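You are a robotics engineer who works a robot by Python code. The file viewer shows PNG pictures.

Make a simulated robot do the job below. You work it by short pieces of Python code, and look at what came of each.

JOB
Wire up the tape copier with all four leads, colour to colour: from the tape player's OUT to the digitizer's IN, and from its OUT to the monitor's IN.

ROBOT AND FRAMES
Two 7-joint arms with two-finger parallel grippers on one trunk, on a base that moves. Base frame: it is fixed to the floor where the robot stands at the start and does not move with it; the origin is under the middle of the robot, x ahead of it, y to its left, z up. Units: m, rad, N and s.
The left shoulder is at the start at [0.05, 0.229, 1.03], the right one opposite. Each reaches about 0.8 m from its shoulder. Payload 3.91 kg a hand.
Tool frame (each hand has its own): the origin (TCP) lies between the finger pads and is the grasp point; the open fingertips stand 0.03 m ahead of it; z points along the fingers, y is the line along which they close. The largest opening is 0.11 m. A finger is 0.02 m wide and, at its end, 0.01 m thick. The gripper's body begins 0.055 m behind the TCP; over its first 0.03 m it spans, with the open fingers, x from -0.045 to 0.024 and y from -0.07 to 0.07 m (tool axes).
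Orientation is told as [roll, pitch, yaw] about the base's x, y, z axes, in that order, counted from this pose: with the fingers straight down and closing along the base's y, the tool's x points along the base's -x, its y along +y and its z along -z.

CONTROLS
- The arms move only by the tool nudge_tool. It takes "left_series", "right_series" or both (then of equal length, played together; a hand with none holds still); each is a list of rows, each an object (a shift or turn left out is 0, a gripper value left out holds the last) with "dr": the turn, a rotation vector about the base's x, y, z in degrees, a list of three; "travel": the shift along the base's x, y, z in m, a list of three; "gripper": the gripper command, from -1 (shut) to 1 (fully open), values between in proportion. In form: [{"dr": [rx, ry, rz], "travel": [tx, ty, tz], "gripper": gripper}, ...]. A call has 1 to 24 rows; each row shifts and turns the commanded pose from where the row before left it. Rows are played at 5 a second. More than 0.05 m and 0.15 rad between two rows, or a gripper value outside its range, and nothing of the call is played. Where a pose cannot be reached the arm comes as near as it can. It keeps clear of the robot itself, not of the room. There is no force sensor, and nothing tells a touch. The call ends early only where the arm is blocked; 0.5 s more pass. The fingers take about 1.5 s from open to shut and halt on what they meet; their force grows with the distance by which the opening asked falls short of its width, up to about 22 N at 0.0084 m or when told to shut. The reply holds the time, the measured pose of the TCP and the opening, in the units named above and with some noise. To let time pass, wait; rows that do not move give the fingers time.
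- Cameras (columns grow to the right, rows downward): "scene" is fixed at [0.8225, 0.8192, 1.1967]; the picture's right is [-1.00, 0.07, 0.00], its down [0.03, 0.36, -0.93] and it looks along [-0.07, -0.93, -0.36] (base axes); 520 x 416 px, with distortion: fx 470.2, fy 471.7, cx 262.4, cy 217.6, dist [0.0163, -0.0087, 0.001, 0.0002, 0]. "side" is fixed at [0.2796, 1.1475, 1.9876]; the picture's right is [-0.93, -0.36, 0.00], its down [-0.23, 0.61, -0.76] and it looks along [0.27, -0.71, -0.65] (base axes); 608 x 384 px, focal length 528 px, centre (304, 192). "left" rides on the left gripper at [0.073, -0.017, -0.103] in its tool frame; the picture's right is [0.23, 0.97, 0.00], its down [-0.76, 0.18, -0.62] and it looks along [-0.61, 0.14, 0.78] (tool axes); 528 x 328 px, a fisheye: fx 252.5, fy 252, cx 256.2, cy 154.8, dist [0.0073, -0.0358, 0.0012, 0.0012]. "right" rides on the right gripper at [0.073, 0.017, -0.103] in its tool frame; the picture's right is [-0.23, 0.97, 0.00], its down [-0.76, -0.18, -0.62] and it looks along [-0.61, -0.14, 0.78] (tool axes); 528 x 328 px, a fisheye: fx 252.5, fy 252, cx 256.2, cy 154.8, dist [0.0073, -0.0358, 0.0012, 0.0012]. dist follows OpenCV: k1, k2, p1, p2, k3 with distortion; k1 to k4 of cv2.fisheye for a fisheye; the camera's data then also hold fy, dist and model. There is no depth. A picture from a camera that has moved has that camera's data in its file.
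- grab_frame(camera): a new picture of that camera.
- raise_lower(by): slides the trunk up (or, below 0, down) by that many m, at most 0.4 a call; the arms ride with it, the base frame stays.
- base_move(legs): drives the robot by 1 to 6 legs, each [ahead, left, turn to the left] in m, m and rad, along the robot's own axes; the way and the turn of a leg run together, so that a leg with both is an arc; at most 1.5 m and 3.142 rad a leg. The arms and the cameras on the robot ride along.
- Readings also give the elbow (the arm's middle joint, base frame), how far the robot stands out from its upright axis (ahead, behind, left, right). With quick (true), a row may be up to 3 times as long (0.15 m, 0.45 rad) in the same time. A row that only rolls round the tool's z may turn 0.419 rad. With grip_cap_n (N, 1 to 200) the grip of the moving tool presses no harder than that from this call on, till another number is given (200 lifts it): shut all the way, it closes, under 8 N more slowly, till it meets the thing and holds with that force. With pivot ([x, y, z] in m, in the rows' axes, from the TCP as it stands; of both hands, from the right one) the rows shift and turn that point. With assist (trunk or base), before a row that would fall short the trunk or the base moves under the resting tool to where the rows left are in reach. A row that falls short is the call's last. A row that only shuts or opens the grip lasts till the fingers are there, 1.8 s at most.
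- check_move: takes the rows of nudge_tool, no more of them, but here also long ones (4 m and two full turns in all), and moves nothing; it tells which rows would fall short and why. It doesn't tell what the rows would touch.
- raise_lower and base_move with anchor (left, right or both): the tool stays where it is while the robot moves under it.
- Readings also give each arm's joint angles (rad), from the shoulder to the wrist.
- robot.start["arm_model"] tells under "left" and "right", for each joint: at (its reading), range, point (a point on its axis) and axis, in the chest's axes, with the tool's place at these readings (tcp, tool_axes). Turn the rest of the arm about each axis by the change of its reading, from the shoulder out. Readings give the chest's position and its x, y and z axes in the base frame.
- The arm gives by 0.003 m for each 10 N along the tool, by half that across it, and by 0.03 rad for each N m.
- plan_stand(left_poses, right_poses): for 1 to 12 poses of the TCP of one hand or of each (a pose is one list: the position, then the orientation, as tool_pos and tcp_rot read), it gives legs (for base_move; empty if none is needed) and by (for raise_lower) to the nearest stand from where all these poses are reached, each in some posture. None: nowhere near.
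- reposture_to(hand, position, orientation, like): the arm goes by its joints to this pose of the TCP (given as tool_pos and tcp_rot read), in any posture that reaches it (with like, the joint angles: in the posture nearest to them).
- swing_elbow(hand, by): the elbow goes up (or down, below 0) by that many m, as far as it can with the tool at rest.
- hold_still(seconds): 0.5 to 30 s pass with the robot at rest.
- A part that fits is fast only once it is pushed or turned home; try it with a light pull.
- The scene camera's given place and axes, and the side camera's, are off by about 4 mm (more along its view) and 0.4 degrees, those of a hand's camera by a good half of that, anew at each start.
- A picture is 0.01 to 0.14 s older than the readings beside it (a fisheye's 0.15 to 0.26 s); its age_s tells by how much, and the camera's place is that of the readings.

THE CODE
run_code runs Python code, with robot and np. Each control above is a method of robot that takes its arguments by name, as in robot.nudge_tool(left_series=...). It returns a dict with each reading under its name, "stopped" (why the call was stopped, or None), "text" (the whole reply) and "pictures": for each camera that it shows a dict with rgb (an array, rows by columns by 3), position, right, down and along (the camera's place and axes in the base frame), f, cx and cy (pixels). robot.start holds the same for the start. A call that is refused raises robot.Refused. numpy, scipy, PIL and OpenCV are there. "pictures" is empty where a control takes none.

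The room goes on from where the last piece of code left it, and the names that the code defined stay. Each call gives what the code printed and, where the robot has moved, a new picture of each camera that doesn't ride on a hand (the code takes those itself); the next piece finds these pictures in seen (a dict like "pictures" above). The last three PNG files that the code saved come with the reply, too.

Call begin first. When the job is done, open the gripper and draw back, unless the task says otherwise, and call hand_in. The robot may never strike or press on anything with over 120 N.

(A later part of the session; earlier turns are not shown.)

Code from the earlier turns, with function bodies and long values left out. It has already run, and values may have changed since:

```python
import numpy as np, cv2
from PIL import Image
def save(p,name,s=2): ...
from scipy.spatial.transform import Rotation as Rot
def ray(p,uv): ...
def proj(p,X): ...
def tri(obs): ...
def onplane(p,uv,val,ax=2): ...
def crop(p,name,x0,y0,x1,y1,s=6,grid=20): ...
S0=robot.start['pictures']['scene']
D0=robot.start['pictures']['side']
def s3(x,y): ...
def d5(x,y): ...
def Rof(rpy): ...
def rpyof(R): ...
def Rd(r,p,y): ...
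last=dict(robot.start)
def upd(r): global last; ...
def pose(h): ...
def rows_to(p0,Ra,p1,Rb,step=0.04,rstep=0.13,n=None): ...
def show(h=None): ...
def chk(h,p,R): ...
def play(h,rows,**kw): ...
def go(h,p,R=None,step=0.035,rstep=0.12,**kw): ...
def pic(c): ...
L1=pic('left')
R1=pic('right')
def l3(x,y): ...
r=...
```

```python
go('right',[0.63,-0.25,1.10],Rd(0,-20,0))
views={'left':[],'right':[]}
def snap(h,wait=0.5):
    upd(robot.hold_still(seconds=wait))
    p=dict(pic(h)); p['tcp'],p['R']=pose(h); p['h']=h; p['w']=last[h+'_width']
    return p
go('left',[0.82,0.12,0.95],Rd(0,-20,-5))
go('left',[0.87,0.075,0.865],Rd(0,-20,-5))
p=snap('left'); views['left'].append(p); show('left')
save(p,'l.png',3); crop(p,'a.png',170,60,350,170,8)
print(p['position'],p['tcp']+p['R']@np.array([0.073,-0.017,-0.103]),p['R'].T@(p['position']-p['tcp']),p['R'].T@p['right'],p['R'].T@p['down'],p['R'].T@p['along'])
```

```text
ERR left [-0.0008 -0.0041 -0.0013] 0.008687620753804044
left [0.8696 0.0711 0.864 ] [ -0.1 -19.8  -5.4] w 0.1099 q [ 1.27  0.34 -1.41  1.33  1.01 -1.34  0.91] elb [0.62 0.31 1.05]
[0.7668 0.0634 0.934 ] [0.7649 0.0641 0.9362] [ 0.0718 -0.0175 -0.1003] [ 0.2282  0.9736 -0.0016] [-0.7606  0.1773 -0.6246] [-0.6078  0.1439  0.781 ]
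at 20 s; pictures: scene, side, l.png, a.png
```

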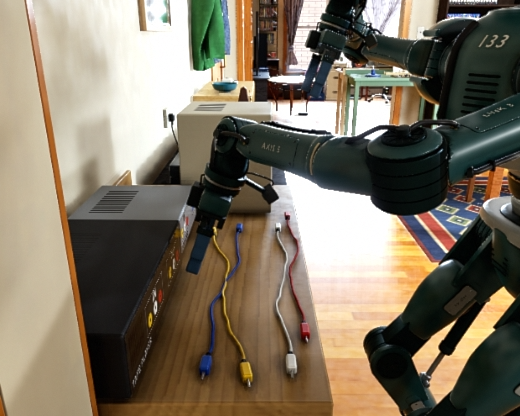

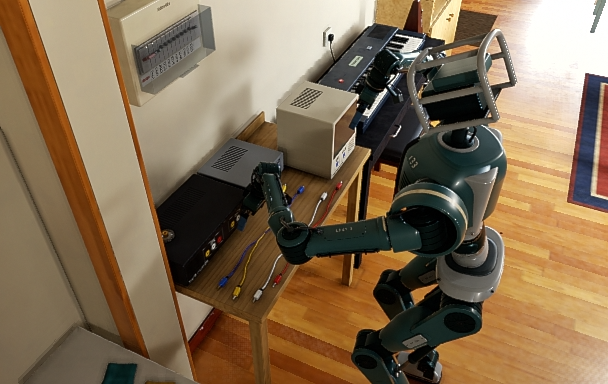

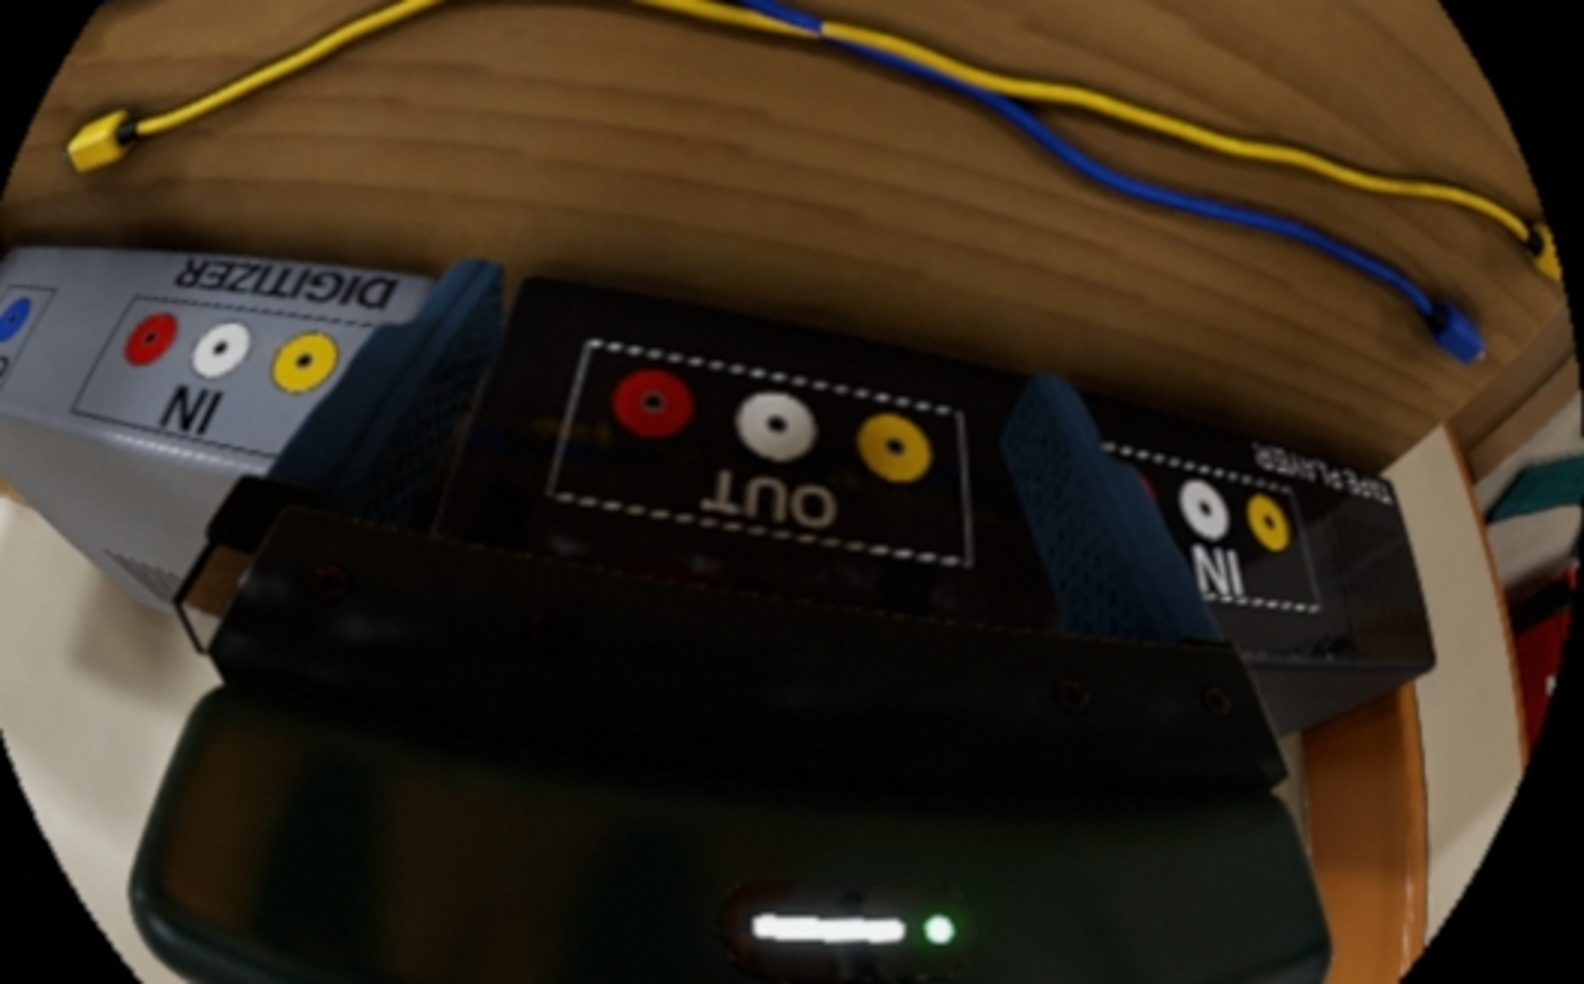

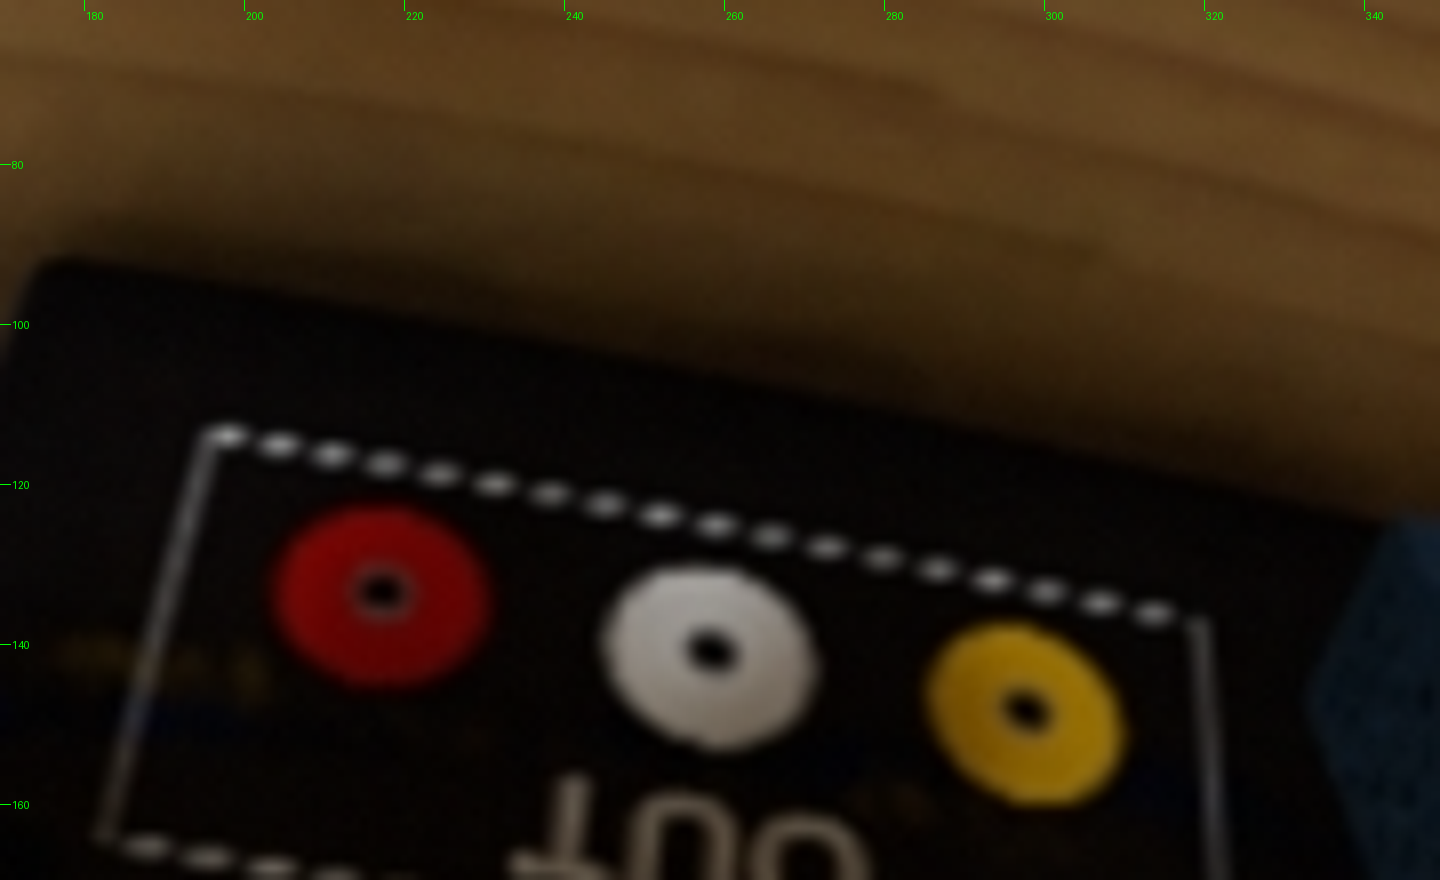

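```python
PL=[([0.865,0.075,0.86],(0,0,-5)),([0.86,0.03,0.87],(0,-10,-30)),([0.86,0.06,0.87],(0,-10,25)),([0.87,0.0,0.86],(0,-38,-5)),([0.86,-0.06,0.88],(15,-20,-5)),
([0.865,-0.09,0.86],(0,-10,-5)),([0.85,-0.10,0.87],(0,-25,-30)),([0.80,-0.03,0.90],(-12,-20,-10)),([0.83,0.15,0.88],(0,-15,-5))]
for P,e in PL:
    go('left',P,Rd(*e)); p=snap('left'); views['left'].append(p)
    print(p['tcp'],p['R'].T@(p['position']-p['tcp']),np.degrees(Rot.from_matrix((p['R'].T@np.stack([p['right'],p['down'],p['along']],1))).as_rotvec()).round(2),np.array(last['left_joint angles']).round(2),last['chest position'])
def sheet(ps,name,cols=3,s=1):
    ims=[p['rgb'] for p in ps]
    while len(ims)%cols: ims.append(np.zeros_like(ims[0]))
    a=np.vstack([np.hstack(ims[i:i+cols]) for i in range(0,len(ims),cols)])
    im=Image.fromarray(a); im.resize((im.width*s,im.height*s),Image.BICUBIC).save(name)
sheet(views['left'][1:],'a.png')
```

```text
[0.8649 0.0771 0.8615] [ 0.0731 -0.0169 -0.1026] [-32.52 -25.88  73.8 ] [ 1.31  0.19 -1.36  0.97  1.27 -1.56  0.67] [0.2846, 0.0006, 1.1356]
[0.8586 0.0303 0.8715] [ 0.0704 -0.017  -0.1019] [-32.39 -25.73  73.93] [ 1.32  0.2  -1.4   1.14  1.23 -1.42  0.4 ] [0.2836, -0.0004, 1.1371]
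[0.8606 0.059  0.8701] [ 0.0726 -0.0165 -0.1026] [-32.51 -25.89  73.8 ] [ 1.3   0.2  -1.37  1.15  1.1  -1.55  1.35] [0.2843, -0.0004, 1.1347]
[0.8684 0.0003 0.8611] [ 0.0729 -0.0174 -0.1017] [-32.49 -26.06  73.82] [ 1.27  0.23 -1.57  1.43  0.65 -1.21  1.28] [0.2838, -0.0011, 1.1369]
ERR left [ 0.0029  0.0012 -0.0013] 0.005381131361926866
[ 0.8632 -0.0587  0.8786] [ 0.0743 -0.0177 -0.1015] [-32.54 -25.84  73.76] [ 1.36 -0.21 -1.52  0.83  0.93 -1.52  1.02] [0.2838, -0.0011, 1.1369]
[ 0.8642 -0.0888  0.86  ] [ 0.0726 -0.0179 -0.1031] [-32.46 -25.85  73.74] [ 1.32 -0.27 -1.36  0.6   1.09 -1.4   0.78] [0.2838, -0.0011, 1.1369]
[ 0.8511 -0.102   0.8708] [ 0.0741 -0.0165 -0.1011] [-32.51 -25.7   73.8 ] [ 1.28 -0.04 -1.44  1.1   1.   -1.21  0.63] [0.2846, 0.0007, 1.1364]
ERR left [ 0.0019 -0.001  -0.0036] 0.006194326002721743
[ 0.8022 -0.0316  0.8971] [ 0.0736 -0.0172 -0.103 ] [-32.57 -25.75  73.69] [ 1.24  0.27 -1.35  1.54  1.06 -1.33  1.02] [0.2855, -0.0008, 1.1361]
[0.83   0.1506 0.8824] [ 0.0736 -0.018  -0.1026] [-32.36 -25.67  73.77] [ 1.27  0.6  -1.37  1.58  1.13 -1.44  0.87] [0.2848, 0.0002, 1.1347]
at 37 s; pictures: scene, side, a.png
```

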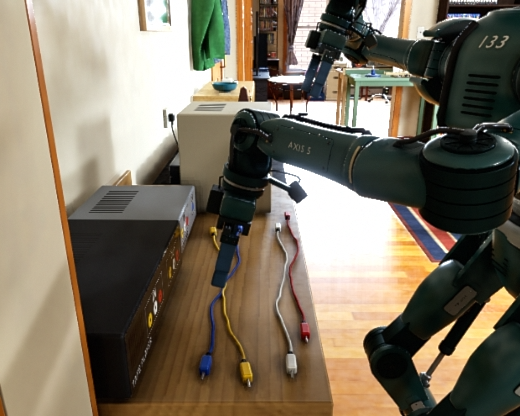

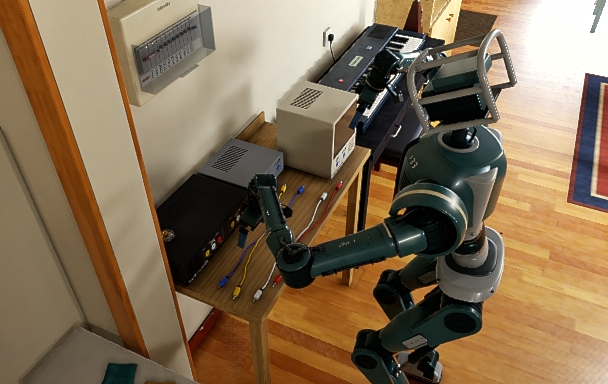

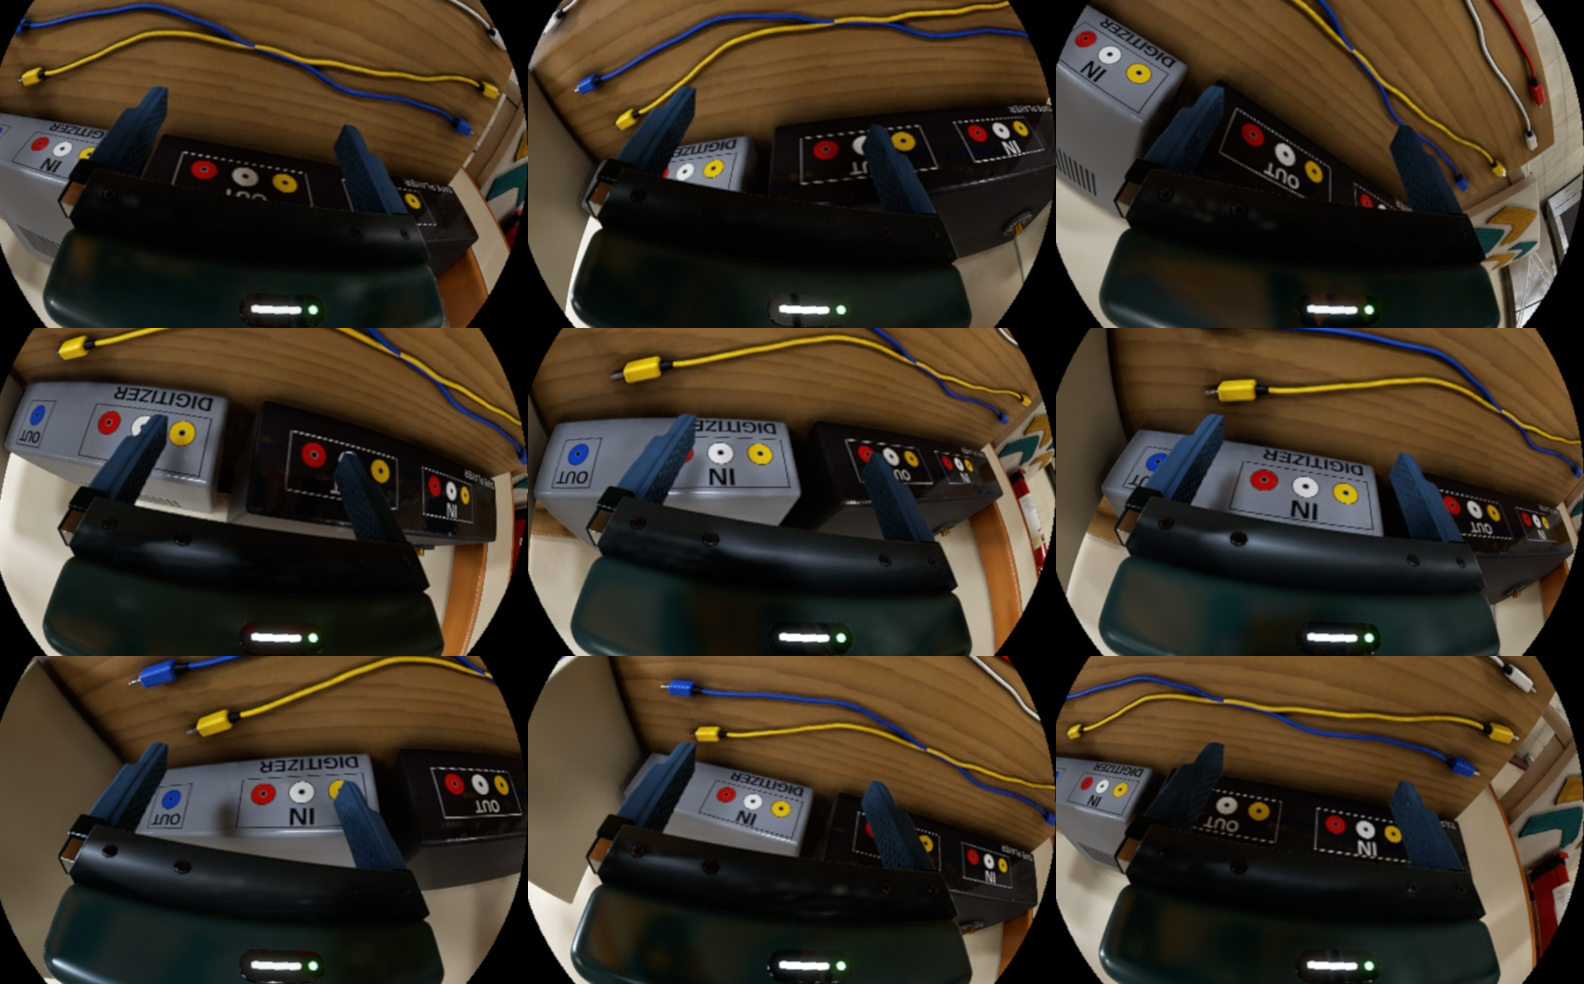

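```python
from scipy import ndimage as ndi
from scipy.optimize import least_squares
SK={'iY':[0.9391,0.2441,0.824],'iW':[0.9364,0.2123,0.824],'iR':[0.9333,0.1809,0.824],'tY':[0.9256,0.108,0.824],'tW':[0.923,0.075,0.824],'tR':[0.9203,0.042,0.824],
'dY':[0.921,-0.057,0.824],'dW':[0.918,-0.09,0.824],'dR':[0.9151,-0.122,0.824],'dB':[0.909,-0.213,0.824],'mB':[0.7154,-0.3096,0.824],'oB':[0.7091,-0.3687,0.824]}
SK={k:np.array(v) for k,v in SK.items()}
def rectify(p,C,u,v,half,res=0.00025):
    n=int(half/res); g=np.arange(-n,n+1)*res
    X=C+g[None,:,None]*u+g[:,None,None]*v
    uv=proj(p,X.reshape(-1,3)).reshape(2*n+1,2*n+1,2).astype(np.float32)
    return cv2.remap(p['rgb'],uv[...,0],uv[...,1],cv2.INTER_CUBIC),uv,g
def colscore(im,c):
    im=im.astype(float); r,g,b=im[...,0],im[...,1],im[...,2]
    if c=='Y': return np.minimum(r,g*1.3)-b
    if c=='R': return r-np.maximum(g,b)
    if c=='B': return b-r
    return np.minimum(np.minimum(r,g),b)
def detect(p,k,yaw=-5,search=0.007):
    a=np.radians(yaw); u=np.array([np.sin(a),-np.cos(a),0]); v=np.array([0,0,-1.])
    c=proj(p,SK[k])
    if not(15<c[0]<513 and 10<c[1]<230): return None
    im,uv,g=rectify(p,SK[k],u,v,0.013+search)
    s=colscore(im,k[1]).astype(np.float32)
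    t=np.arange(-52,53)*0.00025; rr=np.hypot(t[None],t[:,None])
    T=ndi.gaussian_filter(((rr<0.0105)&(rr>0.0026)).astype(np.float32),2.5)
    m=cv2.matchTemplate(s,T,cv2.TM_CCOEFF_NORMED)
    j,i=np.unravel_index(m.argmax(),m.shape); sc=m.max()
    cx,cy=i+52,j+52
    ch=im.astype(float)[...,{'Y':0,'R':0,'W':1,'B':2}[k[1]]]
    yy,xx=np.mgrid[:len(g),:len(g)]
    for it in range(4):
        d=np.hypot(xx-cx,yy-cy)*0.00025
        sel=(d>0.0048)&(d<0.007)
        A=np.stack([np.ones(sel.sum()),xx[sel],yy[sel]],1); co=np.linalg.lstsq(A,ch[sel],rcond=None)[0]
        bg=co[0]+co[1]*xx+co[2]*yy
        w=np.clip(1-ch/np.maximum(bg,1)-0.12,0,None)*(d<0.0048)
        if w.sum()<1: return None
        cx,cy=(w*xx).sum()/w.sum(),(w*yy).sum()/w.sum()
    X=SK[k]+(cx-len(g)//2)*0.00025*u+(cy-len(g)//2)*0.00025*v
    return proj(p,X),sc,np.hypot(cx-i-52,cy-j-52)*0.25
def detall(vs,thr=0.8):
    obs=[]
    for n,p in enumerate(vs):
        o=[]
        for k in SK:
            d=detect(p,k)
            if d and d[1]>thr and d[2]<2.0: obs.append((n,k,d[0])); o.append('%s %.2f'%(k,d[1]))
        print(n,o)
    return obs
obsL=detall(views['left'])
def corr(p,x):
    q=dict(p); M=np.stack([p['right'],p['down'],p['along']],1)
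    q['position']=p['position']+M@x[:3]; M=M@Rot.from_rotvec(x[3:6]).as_matrix()
    q['right'],q['down'],q['along']=M.T
    return q
def nominal_mount(h):
    sg=-1 if h=='left' else 1
    al=np.array([-0.6075,-sg*0.1407,0.7818]); ri=np.array([-sg*0.2268,0.9739,0]); al/=np.linalg.norm(al); ri-=al*(ri@al); ri/=np.linalg.norm(ri)
    return np.array([0.073,sg*0.017,-0.103]),np.stack([ri,np.cross(al,ri),al],1)
def fromtcp(p):
    t,M=nominal_mount(p['h']); q=dict(p); q['position']=p['tcp']+p['R']@t; q['right'],q['down'],q['along']=(p['R']@M).T; return q
def ba(vs,obs):
    ks=sorted({o[1] for o in obs if sum(q[1]==o[1] for q in obs)>=2}); obs=[o for o in obs if o[1] in ks]
    def f(x):
        cs=[corr(p,x[:6]) for p in vs]
        r=[proj(cs[n],x[6+3*ks.index(k):9+3*ks.index(k)])-uv for n,k,uv in obs]
        return np.concatenate([np.ravel(r),x[:3]/0.003*0.3,x[3:6]/0.005*0.3])
    s=least_squares(f,np.concatenate([np.zeros(6)]+[SK[k] for k in ks]),x_scale=0.001,loss='soft_l1')
    print('rms',np.sqrt(np.mean(s.fun[:-6]**2)),'mount',s.x[:3]*1000,np.degrees(s.x[3:6]))
    out={k:s.x[6+3*i:9+3*i] for i,k in enumerate(ks)}
    for k in ks: print(k,out[k])
    return s,out,obs
s1,o1,ob=ba(views['left'],obsL)
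s2,o2,_=ba([fromtcp(p) for p in views['left']],obsL)
```

```text
0 ['iY 0.96', 'iW 0.98', 'tY 0.97', 'tW 0.95', 'tR 0.97', 'dY 0.97', 'dW 0.93', 'dR 0.94']
1 ['iY 0.95', 'tY 0.97', 'tW 0.97', 'tR 0.97', 'dW 0.94', 'dR 0.93']
2 ['iY 0.95', 'iW 0.98', 'iR 0.96', 'tY 0.96', 'tR 0.96', 'dY 0.96', 'dW 0.85']
3 ['tY 0.97', 'tW 0.98', 'tR 0.97', 'dY 0.97', 'dW 0.92', 'dR 0.96']
4 ['iY 0.92', 'iW 0.97', 'iR 0.95', 'tY 0.98', 'tR 0.98', 'dY 0.97', 'dR 0.97', 'dB 0.95']
5 ['iY 0.85', 'iW 0.93', 'iR 0.89', 'tY 0.95', 'tW 0.97', 'dY 0.97', 'dW 0.91', 'dB 0.96']
6 ['iY 0.83', 'iW 0.93', 'iR 0.87', 'tY 0.95', 'tW 0.97', 'tR 0.94', 'dY 0.97', 'dW 0.91', 'dR 0.97']
7 ['tY 0.97', 'tW 0.99', 'tR 0.97', 'dW 0.90', 'dR 0.97', 'dB 0.95']
8 ['iY 0.93', 'iW 0.96', 'iR 0.93', 'dY 0.96', 'dW 0.95', 'dR 0.95']
9 ['iY 0.96', 'iW 0.98', 'iR 0.97', 'tY 0.97', 'tW 0.98', 'dY 0.94', 'dW 0.96', 'dR 0.91']
rms 0.39691113126644795 mount [ 0.638  -2.5446 -1.7307] [-0.1852  0.1075  0.0861]
dB [ 0.9064 -0.2095  0.8229]
dR [ 0.9139 -0.1204  0.8224]
dW [ 0.9162 -0.0886  0.8222]
dY [ 0.9181 -0.0568  0.8226]
iR [0.93   0.1832 0.8229]
iW [0.933  0.215  0.8228]
iY [0.936  0.2473 0.8227]
tR [0.9186 0.045  0.8225]
tW [0.921  0.0769 0.8226]
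tY [0.9237 0.1083 0.8227]
rms 0.5810113079714704 mount [-0.6022 -0.2447 -2.0808] [0.13   0.249  0.0907]
dB [ 0.9097 -0.2131  0.824 ]
dR [ 0.9142 -0.121   0.8245]
dW [ 0.9163 -0.0892  0.8246]
dY [ 0.9181 -0.0572  0.8247]
iR [0.9299 0.1836 0.825 ]
iW [0.9326 0.2153 0.8251]
iY [0.9356 0.2471 0.825 ]
tR [0.9187 0.0446 0.8245]
tW [0.9216 0.0765 0.8247]
tY [0.9243 0.1085 0.8246]
at 37 s; pictures: none, as the robot has not moved
```

```python
def ba2(vs,obs,sp=0.0007,sr=0.001,spx=0.2,verbose=True):
    ks=sorted({o[1] for o in obs if sum(q[1]==o[1] for q in obs)>=2}); obs=[o for o in obs if o[1] in ks]; N=len(vs); K=len(ks)
    def f(x):
        d=x[8+3*K:].reshape(N,6)
        cs=[corr(p,x[:6]+d[i]) for i,p in enumerate(vs)]
        r=[(proj(cs[n],x[8+3*ks.index(k):11+3*ks.index(k)])-uv+x[6:8]*1000)/spx for n,k,uv in obs]
        return np.concatenate([np.ravel(r),x[:3]/0.002,x[3:6]/0.004,x[6:8]/0.0004,(d[:,:3]/sp).ravel(),(d[:,3:]/sr).ravel()])
    s=least_squares(f,np.concatenate([np.zeros(8)]+[SK[k] for k in ks]+[np.zeros(6*N)]),x_scale=0.001,loss='soft_l1')
    print('rms px',np.sqrt(np.mean(s.fun[:2*len(obs)]**2))*spx,'mount',s.x[:3]*1000,np.degrees(s.x[3:6]),s.x[6:8]*1000)
    d=s.x[8+3*K:].reshape(N,6); print('per view sd',d[:,:3].std(0)*1000,np.degrees(d[:,3:].std(0)))
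    out={k:s.x[8+3*i:11+3*i] for i,k in enumerate(ks)}
    if verbose:
        for k in ks: print(k,out[k])
    return s,out,d
s1,o1,d1=ba2(views['left'],obsL)
s2,o2,d2=ba2([fromtcp(p) for p in views['left']],obsL)
go('left',[0.80,0.22,0.90],Rd(0,-10,30))
chk('left',[0.808,0.317,0.815],Rd(0,-10,80))
go('left',[0.808,0.30,0.87],Rd(0,-10,80))
p=snap('left'); show('left'); save(p,'l.png',3); PY=[p]
```

```text
rms px 0.03503616201259085 mount [ 0.0208 -1.2163 -1.7751] [-0.1408  0.0666  0.0907] [-0.0197  0.0379]
per view sd [0.4575 0.3796 0.3988] [0.0095 0.0097 0.0202]
dB [ 0.9082 -0.2115  0.8235]
dR [ 0.9144 -0.1211  0.8235]
dW [ 0.9166 -0.0892  0.8235]
dY [ 0.9188 -0.0574  0.8235]
iR [0.9311 0.1831 0.8237]
iW [0.934  0.2151 0.8236]
iY [0.9369 0.247  0.8235]
tR [0.919  0.0442 0.8236]
tW [0.9218 0.076  0.8236]
tY [0.9246 0.1078 0.8236]
rms px 0.04120412282787654 mount [-0.078  -1.4554 -1.92  ] [-0.0814  0.07    0.0216] [-0.0845  0.0677]
per view sd [0.3874 0.5697 0.6596] [0.0097 0.0368 0.0414]
dB [ 0.908  -0.2117  0.8242]
dR [ 0.9138 -0.1209  0.8243]
dW [ 0.9161 -0.0891  0.8243]
dY [ 0.9182 -0.0573  0.8242]
iR [0.9305 0.1834 0.8241]
iW [0.9333 0.2153 0.824 ]
iY [0.9362 0.2471 0.8239]
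tR [0.9185 0.0443 0.8241]
tW [0.9213 0.0762 0.8241]
tY [0.9241 0.108  0.824 ]
ERR left [-0.0048 -0.0015 -0.0018] 0.006998737121725065
every row is in reach
ERR left [0.0017 0.0035 0.0003] 0.004131040346615424
left [0.8094 0.3033 0.8705] [ 0.1 -9.7 79.8] w 0.1099 q [ 1.2   0.79 -1.25  1.48  1.16 -1.67  2.03] elb [0.55 0.44 1.05]
at 41 s; pictures: scene, side, l.png
```

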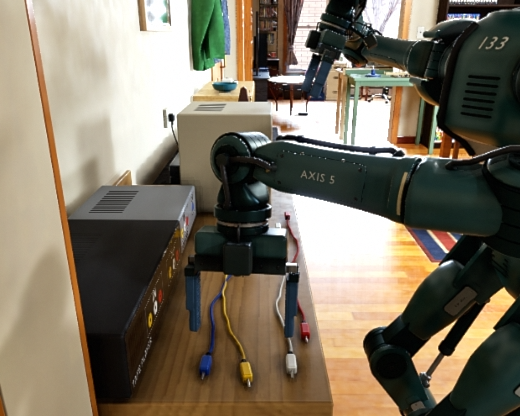

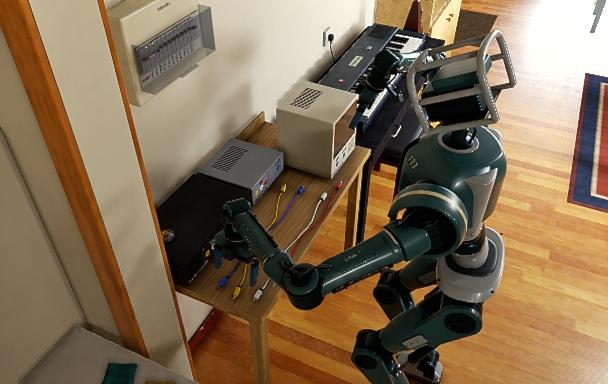

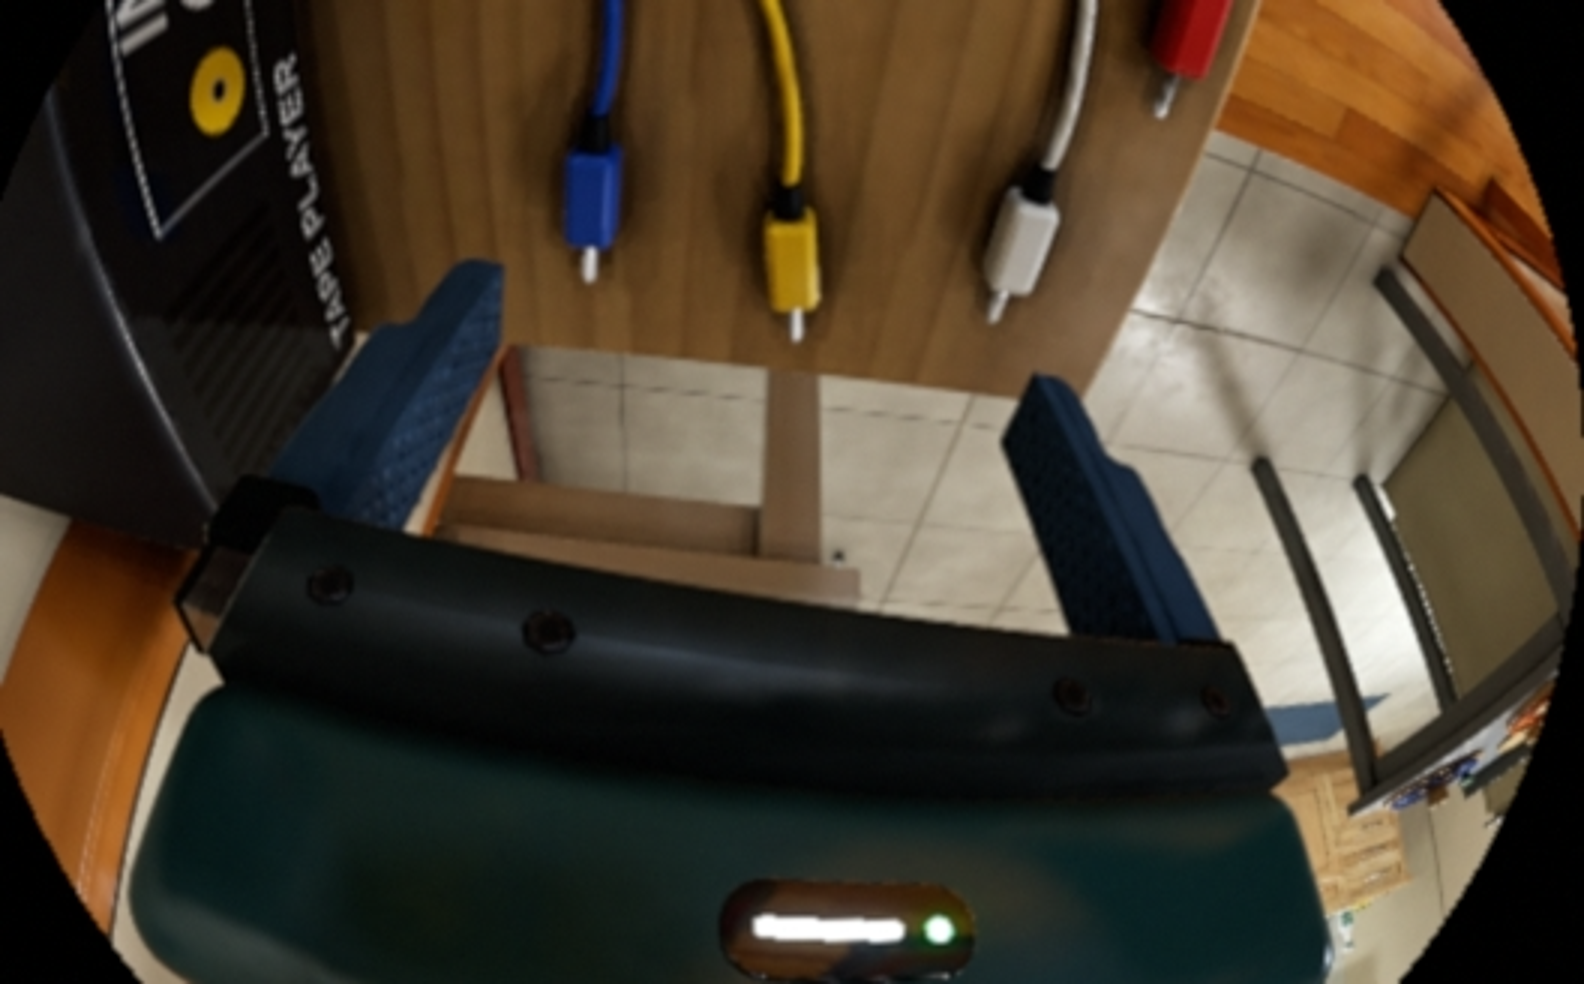

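```python
SK.update(o1); MO={'left':s1.x[:6].copy()}
PL=[([0.80,0.29,0.85],(0,-10,40)),([0.815,0.315,0.845],(0,-15,0)),([0.84,0.32,0.85],(0,-40,-8)),([0.80,0.33,0.86],(0,-5,-35))]
for P,e in PL:
    go('left',P,Rd(*e)); p=snap('left'); PY.append(p)
sheet(PY[1:],'a.png',2,1)
def cropX(p,X,half=40,s=8):
    c=proj(p,X); x0,y0=int(c[0])-half,int(c[1])-half
    im=Image.fromarray(p['rgb']).crop((x0,y0,x0+2*half,y0+2*half)).resize((2*half*s,2*half*s),Image.BICUBIC)
    return np.array(im),(x0,y0)
cs=[cropX(corr(p,MO['left']),[0.808,0.317,0.787],45,7) for p in PY[1:]]
print([c[1] for c in cs])
Image.fromarray(np.vstack([np.hstack([cs[0][0],cs[1][0]]),np.hstack([cs[2][0],cs[3][0]])])).save('b.png')
```

```text
[(227, 67), (222, 26), (223, -36), (202, 47)]
at 50 s; pictures: scene, side, a.png, b.png
```

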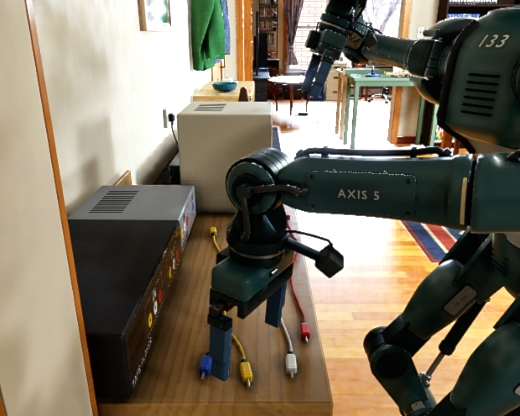

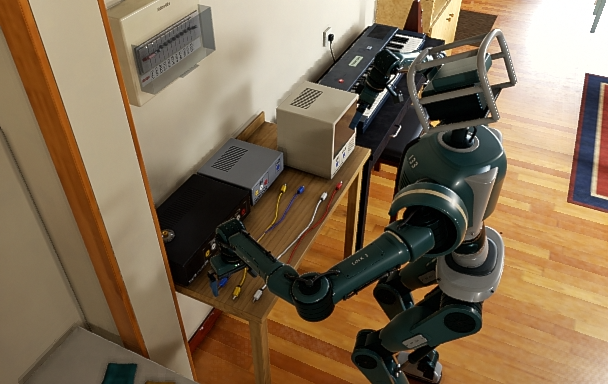

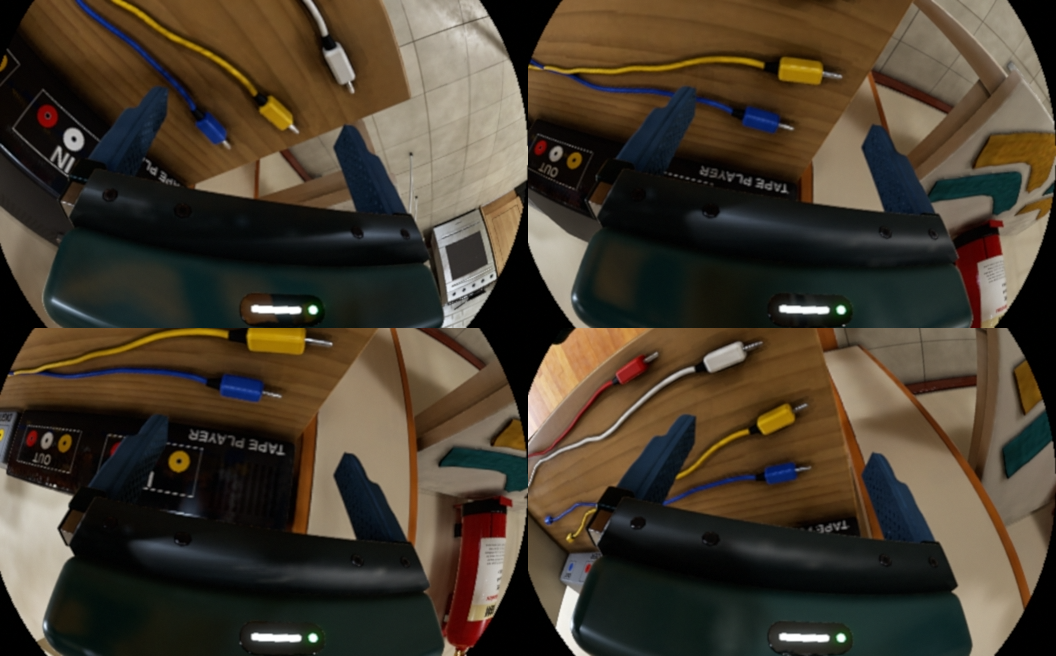

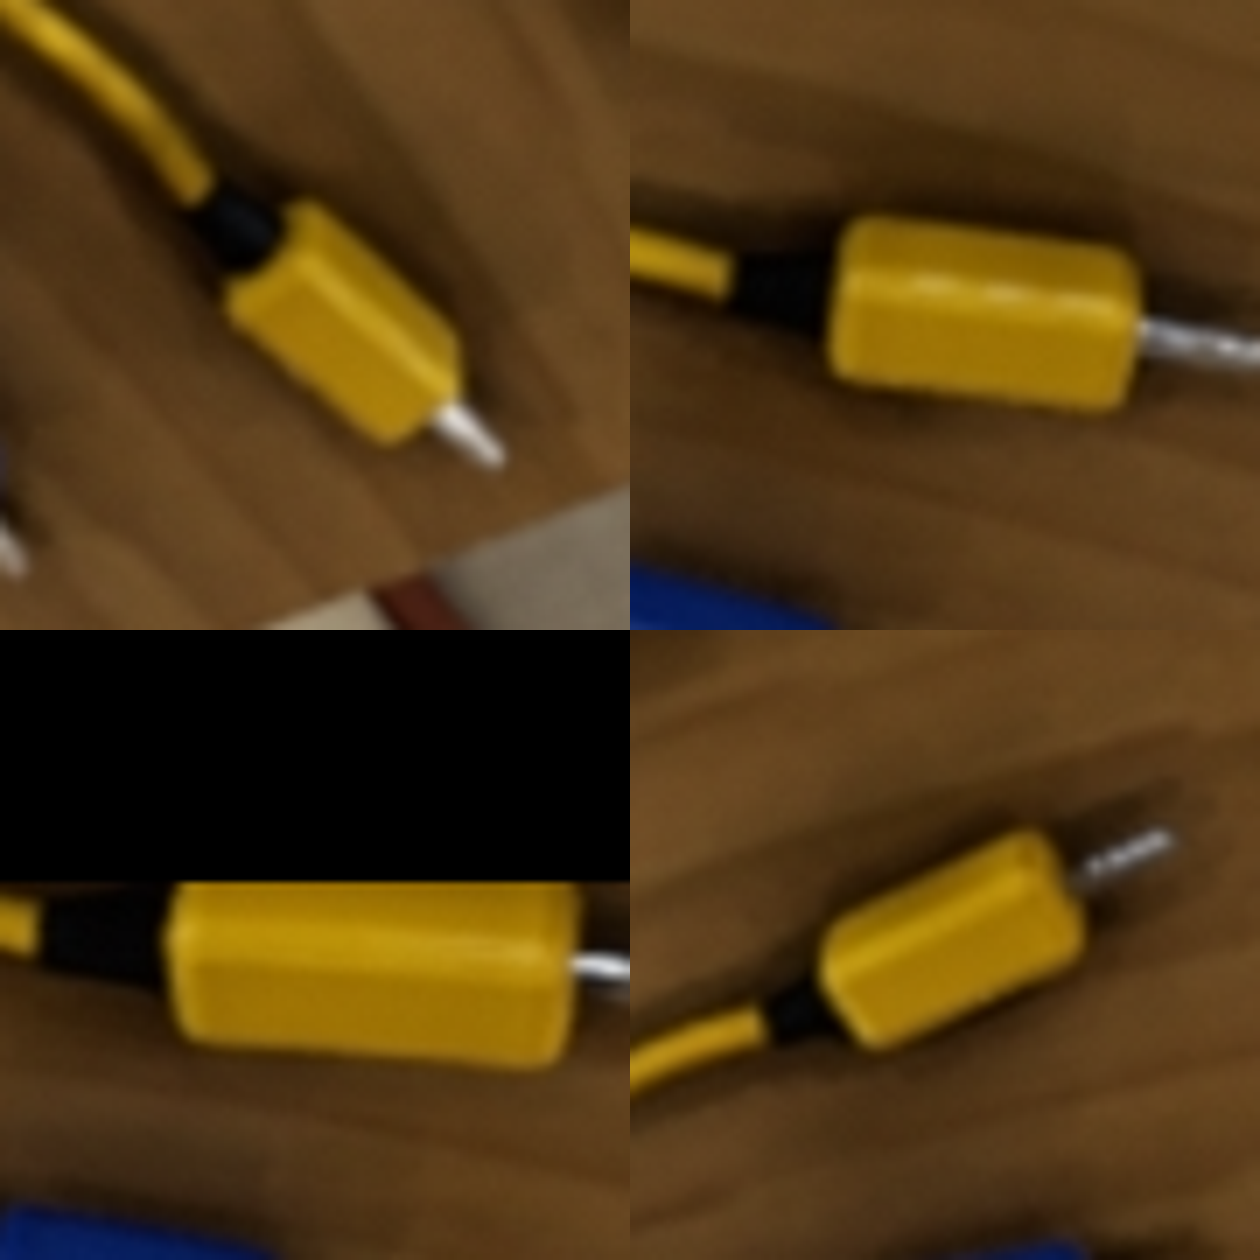

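```python
def bodyscore(im,c):
    im=im.astype(np.float32); r,g,b=im[...,0],im[...,1],im[...,2]
    return {'Y':(r+g)/2-b,'R':r-1.3*g,'B':b-0.6*r,'W':b}[c]
def contour(p,X,c,half=50,up=4,frac=0.5):
    cc=proj(p,X); H,W=p['rgb'].shape[:2]
    x0,y0,x1,y1=max(0,int(cc[0])-half),max(0,int(cc[1])-half),min(W,int(cc[0])+half),min(H,int(cc[1])+half)
    s=cv2.resize(bodyscore(p['rgb'][y0:y1,x0:x1],c),None,fx=up,fy=up,interpolation=cv2.INTER_CUBIC)
    ci,cj=int((cc[0]-x0+.5)*up),int((cc[1]-y0+.5)*up)
    fg=np.median(s[max(0,cj-4*up):cj+4*up,max(0,ci-4*up):ci+4*up]); bg=np.percentile(s,30)
    m=(s>bg+frac*(fg-bg)).astype(np.uint8)
    m=cv2.morphologyEx(m,cv2.MORPH_OPEN,cv2.getStructuringElement(cv2.MORPH_ELLIPSE,(3*up+1,3*up+1)))
    lab,n=ndi.label(m)
    idx=ndi.distance_transform_edt(lab==0,return_distances=False,return_indices=True)
    cj=min(cj,lab.shape[0]-1);ci=min(ci,lab.shape[1]-1)
    l=lab[idx[0][cj,ci],idx[1][cj,ci]]
    cs,_=cv2.findContours((lab==l).astype(np.uint8),cv2.RETR_EXTERNAL,cv2.CHAIN_APPROX_NONE)
    q=max(cs,key=len)[:,0,:].astype(float)[::up]
    q=(q+.5)/up-.5+[x0,y0]
    return q[(q[:,0]>x0+1.5)&(q[:,0]<x1-2.5)&(q[:,1]>y0+1.5)&(q[:,1]<y1-2.5)]
CORN=np.array([[a,b,c] for a in(-1,1) for b in(-1,1) for c in(-1,1)],float)
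from scipy.spatial import ConvexHull
def silres(p,dirs,C,A,dims):
    # signed distance (m) of rays to a rounded box; A columns = axis, side, up
    L,Wd,Hh,r=dims
    P=C+(CORN*[L/2-r,Wd/2-r,Hh/2-r])@A.T-p['position']
    n=(C-p['position']); D=np.linalg.norm(n); n=n/D
    e1=np.cross(n,[0.3,0.5,0.81]); e1/=np.linalg.norm(e1); e2=np.cross(n,e1)
    z=P@n; Q=np.stack([P@e1,P@e2],1)/z[:,None]; q=np.stack([dirs@e1,dirs@e2],1)/(dirs@n)[:,None]
    hv=ConvexHull(Q).vertices; a=Q[hv]; b=np.roll(a,-1,0); za=z[hv]; zb=np.roll(za,-1)
    ab=b-a; t=np.clip(((q[:,None]-a)*ab).sum(2)/(ab**2).sum(1),0,1)
    dv=q[:,None]-(a+t[...,None]*ab); d=np.linalg.norm(dv,axis=2); k=d.argmin(1); ii=np.arange(len(q))
    ins=((ab[:,0]*(q[:,None,1]-a[:,1])-ab[:,1]*(q[:,None,0]-a[:,0]))>0).all(1)
    zz=(za+t*(zb-za))[ii,k]
    return np.where(ins,-1,1)*d[ii,k]*zz-r
def Aof(yaw,pitch=0,roll=0): return Rot.from_euler('ZYX',[yaw,pitch,roll]).as_matrix()
CY=[corr(p,MO['left']) for p in PY]
P0={'Y':[0.808,0.317,0.787],'B':[0.861,0.299,0.787],'W':[0.747,0.306,0.787]}
dat=[]
for i,p in enumerate(CY):
    for c in 'YB':
        q=contour(p,P0[c],c); dat.append((i,c,q,ray(p,q)))
def f(x):
    out=[]
    for i,c,q,d in dat:
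        o=4+4*'YB'.index(c); p=dict(CY[i]); p['position']=p['position']+x[12+3*i:15+3*i]
        out.append(silres(p,d,x[o:o+3],Aof(x[o+3]),x[:4])/0.0002)
    return np.concatenate(out+[x[12:]/0.0005*3])
x0=np.concatenate([[0.03,0.015,0.015,0.003],P0['Y'],[1.7],P0['B'],[1.5],np.zeros(15)])
s=least_squares(f,x0,x_scale=0.001,loss='soft_l1'); s=least_squares(f,s.x,x_scale=0.001,loss='cauchy')
print(s.x[:4]*1000,s.x[4:8],s.x[8:12],s.x[12:].reshape(-1,3)*1000,np.median(np.abs(s.fun))*0.2)
FIT=s.x.copy()
def draw(p,C,A,dims,pin=0.015,half=50,s=6,q=None,extra=[]):
    im,(x0,y0)=cropX(p,C,half,s); im=np.ascontiguousarray(im)
    T=lambda uv:((np.array(uv).reshape(-1,2)-[x0,y0]+.5)*s).astype(np.int32)
    L,Wd,Hh,r=dims
    sp=np.random.RandomState(0).randn(200,3); sp/=np.linalg.norm(sp,axis=1,keepdims=True)
    P=(C+(CORN*[L/2-r,Wd/2-r,Hh/2-r])@A.T)[:,None]+r*sp
    cv2.polylines(im,[cv2.convexHull(T(proj(p,P.reshape(-1,3))))],True,(0,255,0),1)
    for t in (L/2,L/2+pin): cv2.drawMarker(im,tuple(int(v) for v in T(proj(p,C+A[:,0]*t))[0]),(255,0,255),cv2.MARKER_CROSS,9,1)
    for X in extra: cv2.drawMarker(im,tuple(int(v) for v in T(proj(p,X))[0]),(0,255,255),cv2.MARKER_TILTED_CROSS,9,1)
    if q is not None:
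        for u in T(q): cv2.circle(im,(int(u[0]),int(u[1])),1,(255,255,255),-1)
    return im
ims=[]
for i,p in enumerate(CY):
    p=dict(p); p['position']=p['position']+FIT[12+3*i:15+3*i]
    c='Y' if i!=3 else 'B'; o=4+4*'YB'.index(c)
    ims.append(draw(p,FIT[o:o+3],Aof(FIT[o+3]),FIT[:4],half=50,s=5,q=[d[2] for d in dat if d[0]==i and d[1]==c][0]))
ims.append(np.zeros_like(ims[0]))
Image.fromarray(np.vstack([np.hstack(ims[:3]),np.hstack(ims[3:])])).save('a.png')
```

```text
[ 0.0089 -0.0134 -0.0009 -0.0004] [0.7182 0.2099 0.9386 1.7042] [0.7182 0.2099 0.9386 1.5431] [[ -93.6484    0.0035  -21.6586]
 [ -21.3547   -6.2145   -0.0002]
 [   1.6903  -87.355    13.7223]
 [   3.0707 -110.3088   59.2118]
 [  -3.6315 -153.9091  -19.4803]] 0.000581712216107445
at 50 s; pictures: a.png
```

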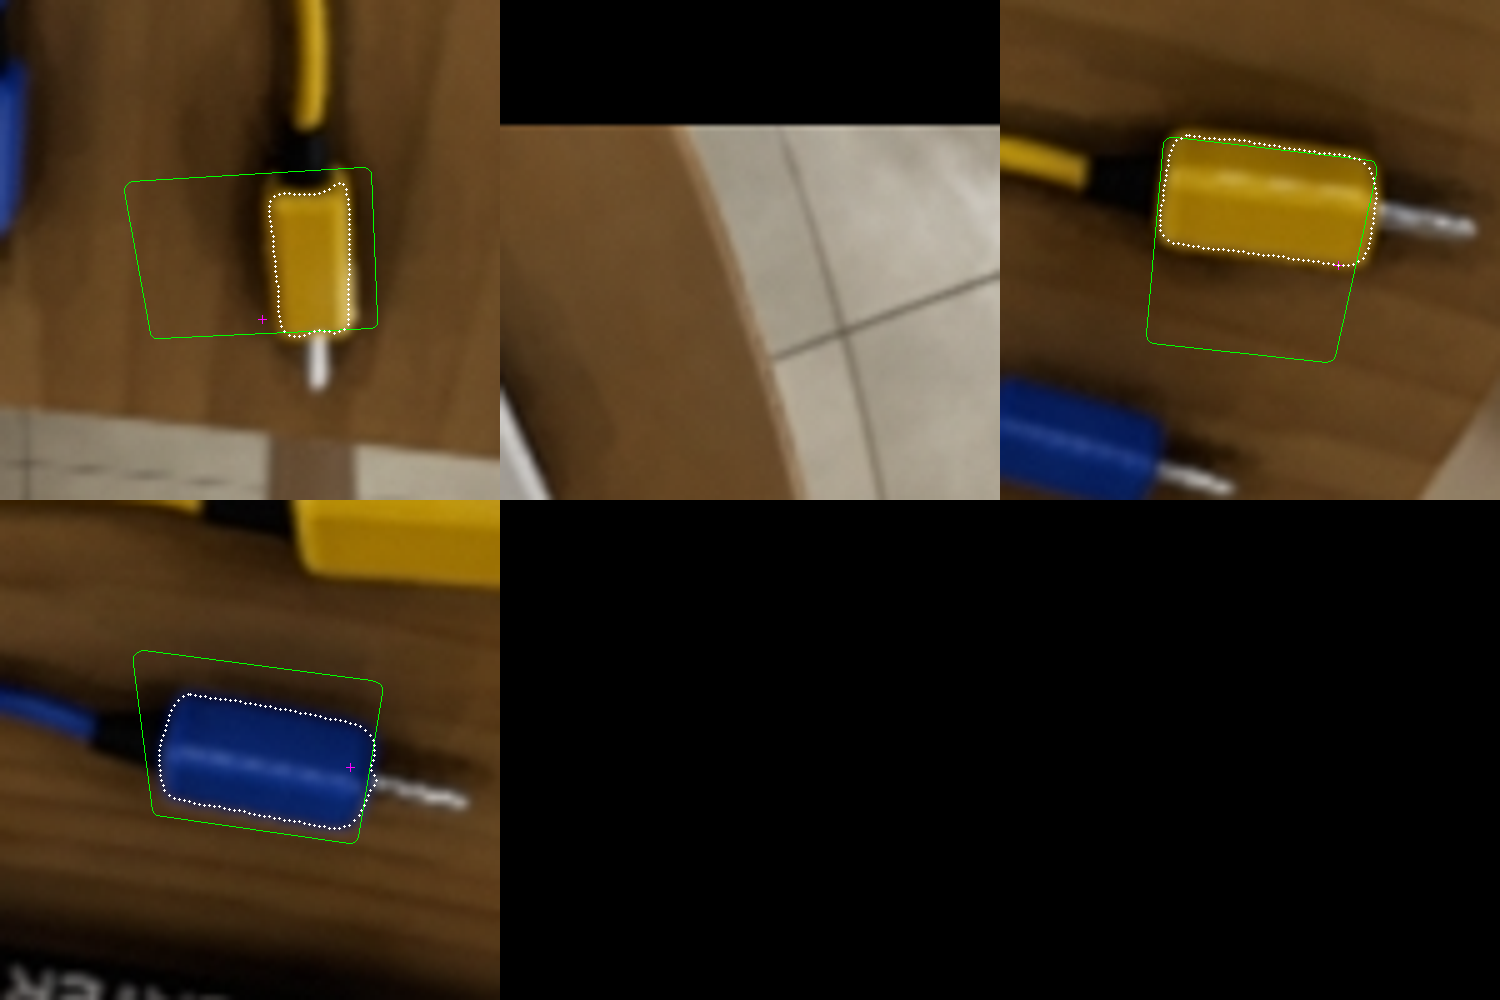

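```python
def rob(r,c=1.0): return np.sign(r)*np.sqrt(c*c*np.log1p((r/c)**2))
def silpx(p,d,C,A,dims): return silres(p,d,C,A,dims)/np.linalg.norm(C-p['position'])*252
dat=[]
for i,p in enumerate(CY):
    for c in 'YB':
        q=contour(p,P0[c],c,frac=0.35); dat.append((i,c,q,ray(p,q)))
def f(x,cc):
    out=[]
    for i,c,q,d in dat:
        o=4+4*'YB'.index(c); p=dict(CY[i]); p['position']=p['position']+x[12+3*i:15+3*i]
        out.append(rob(silpx(p,d,x[o:o+3],Aof(x[o+3]),x[:4]),cc)/0.4)
    return np.concatenate(out+[x[12:]/0.0005])
x=x0.copy()
for cc in (5,1,0.4): s=least_squares(f,x,x_scale=0.001,args=(cc,)); x=s.x
print(s.x[:4]*1000,s.x[4:8],s.x[8:12],s.x[12:].reshape(-1,3)*1000,np.median(np.abs(s.fun))*0.4)
FIT=s.x.copy()
ims=[]
for i,p in enumerate(CY):
    p=dict(p); p['position']=p['position']+FIT[12+3*i:15+3*i]
    c='Y' if i!=3 else 'B'; o=4+4*'YB'.index(c)
    ims.append(draw(p,FIT[o:o+3],Aof(FIT[o+3]),FIT[:4],half=50,s=5,q=[d[2] for d in dat if d[0]==i and d[1]==c][0]))
ims.append(np.zeros_like(ims[0]))
Image.fromarray(np.vstack([np.hstack(ims[:3]),np.hstack(ims[3:])])).save('a.png')
```

```text
[27.9692 12.6601 13.5391  3.19  ] [0.8068 0.3194 0.7869 1.6834] [0.8586 0.3015 0.7877 1.4582] [[ 0.4368 -0.1057 -1.5927]
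 [ 0.2769  0.3262  0.1794]
 [-0.409  -0.5378  0.8528]
 [-0.8508 -0.971   0.9123]
 [ 0.5479  1.2889 -0.3504]] 0.23025573241198605
at 50 s; pictures: a.png
```

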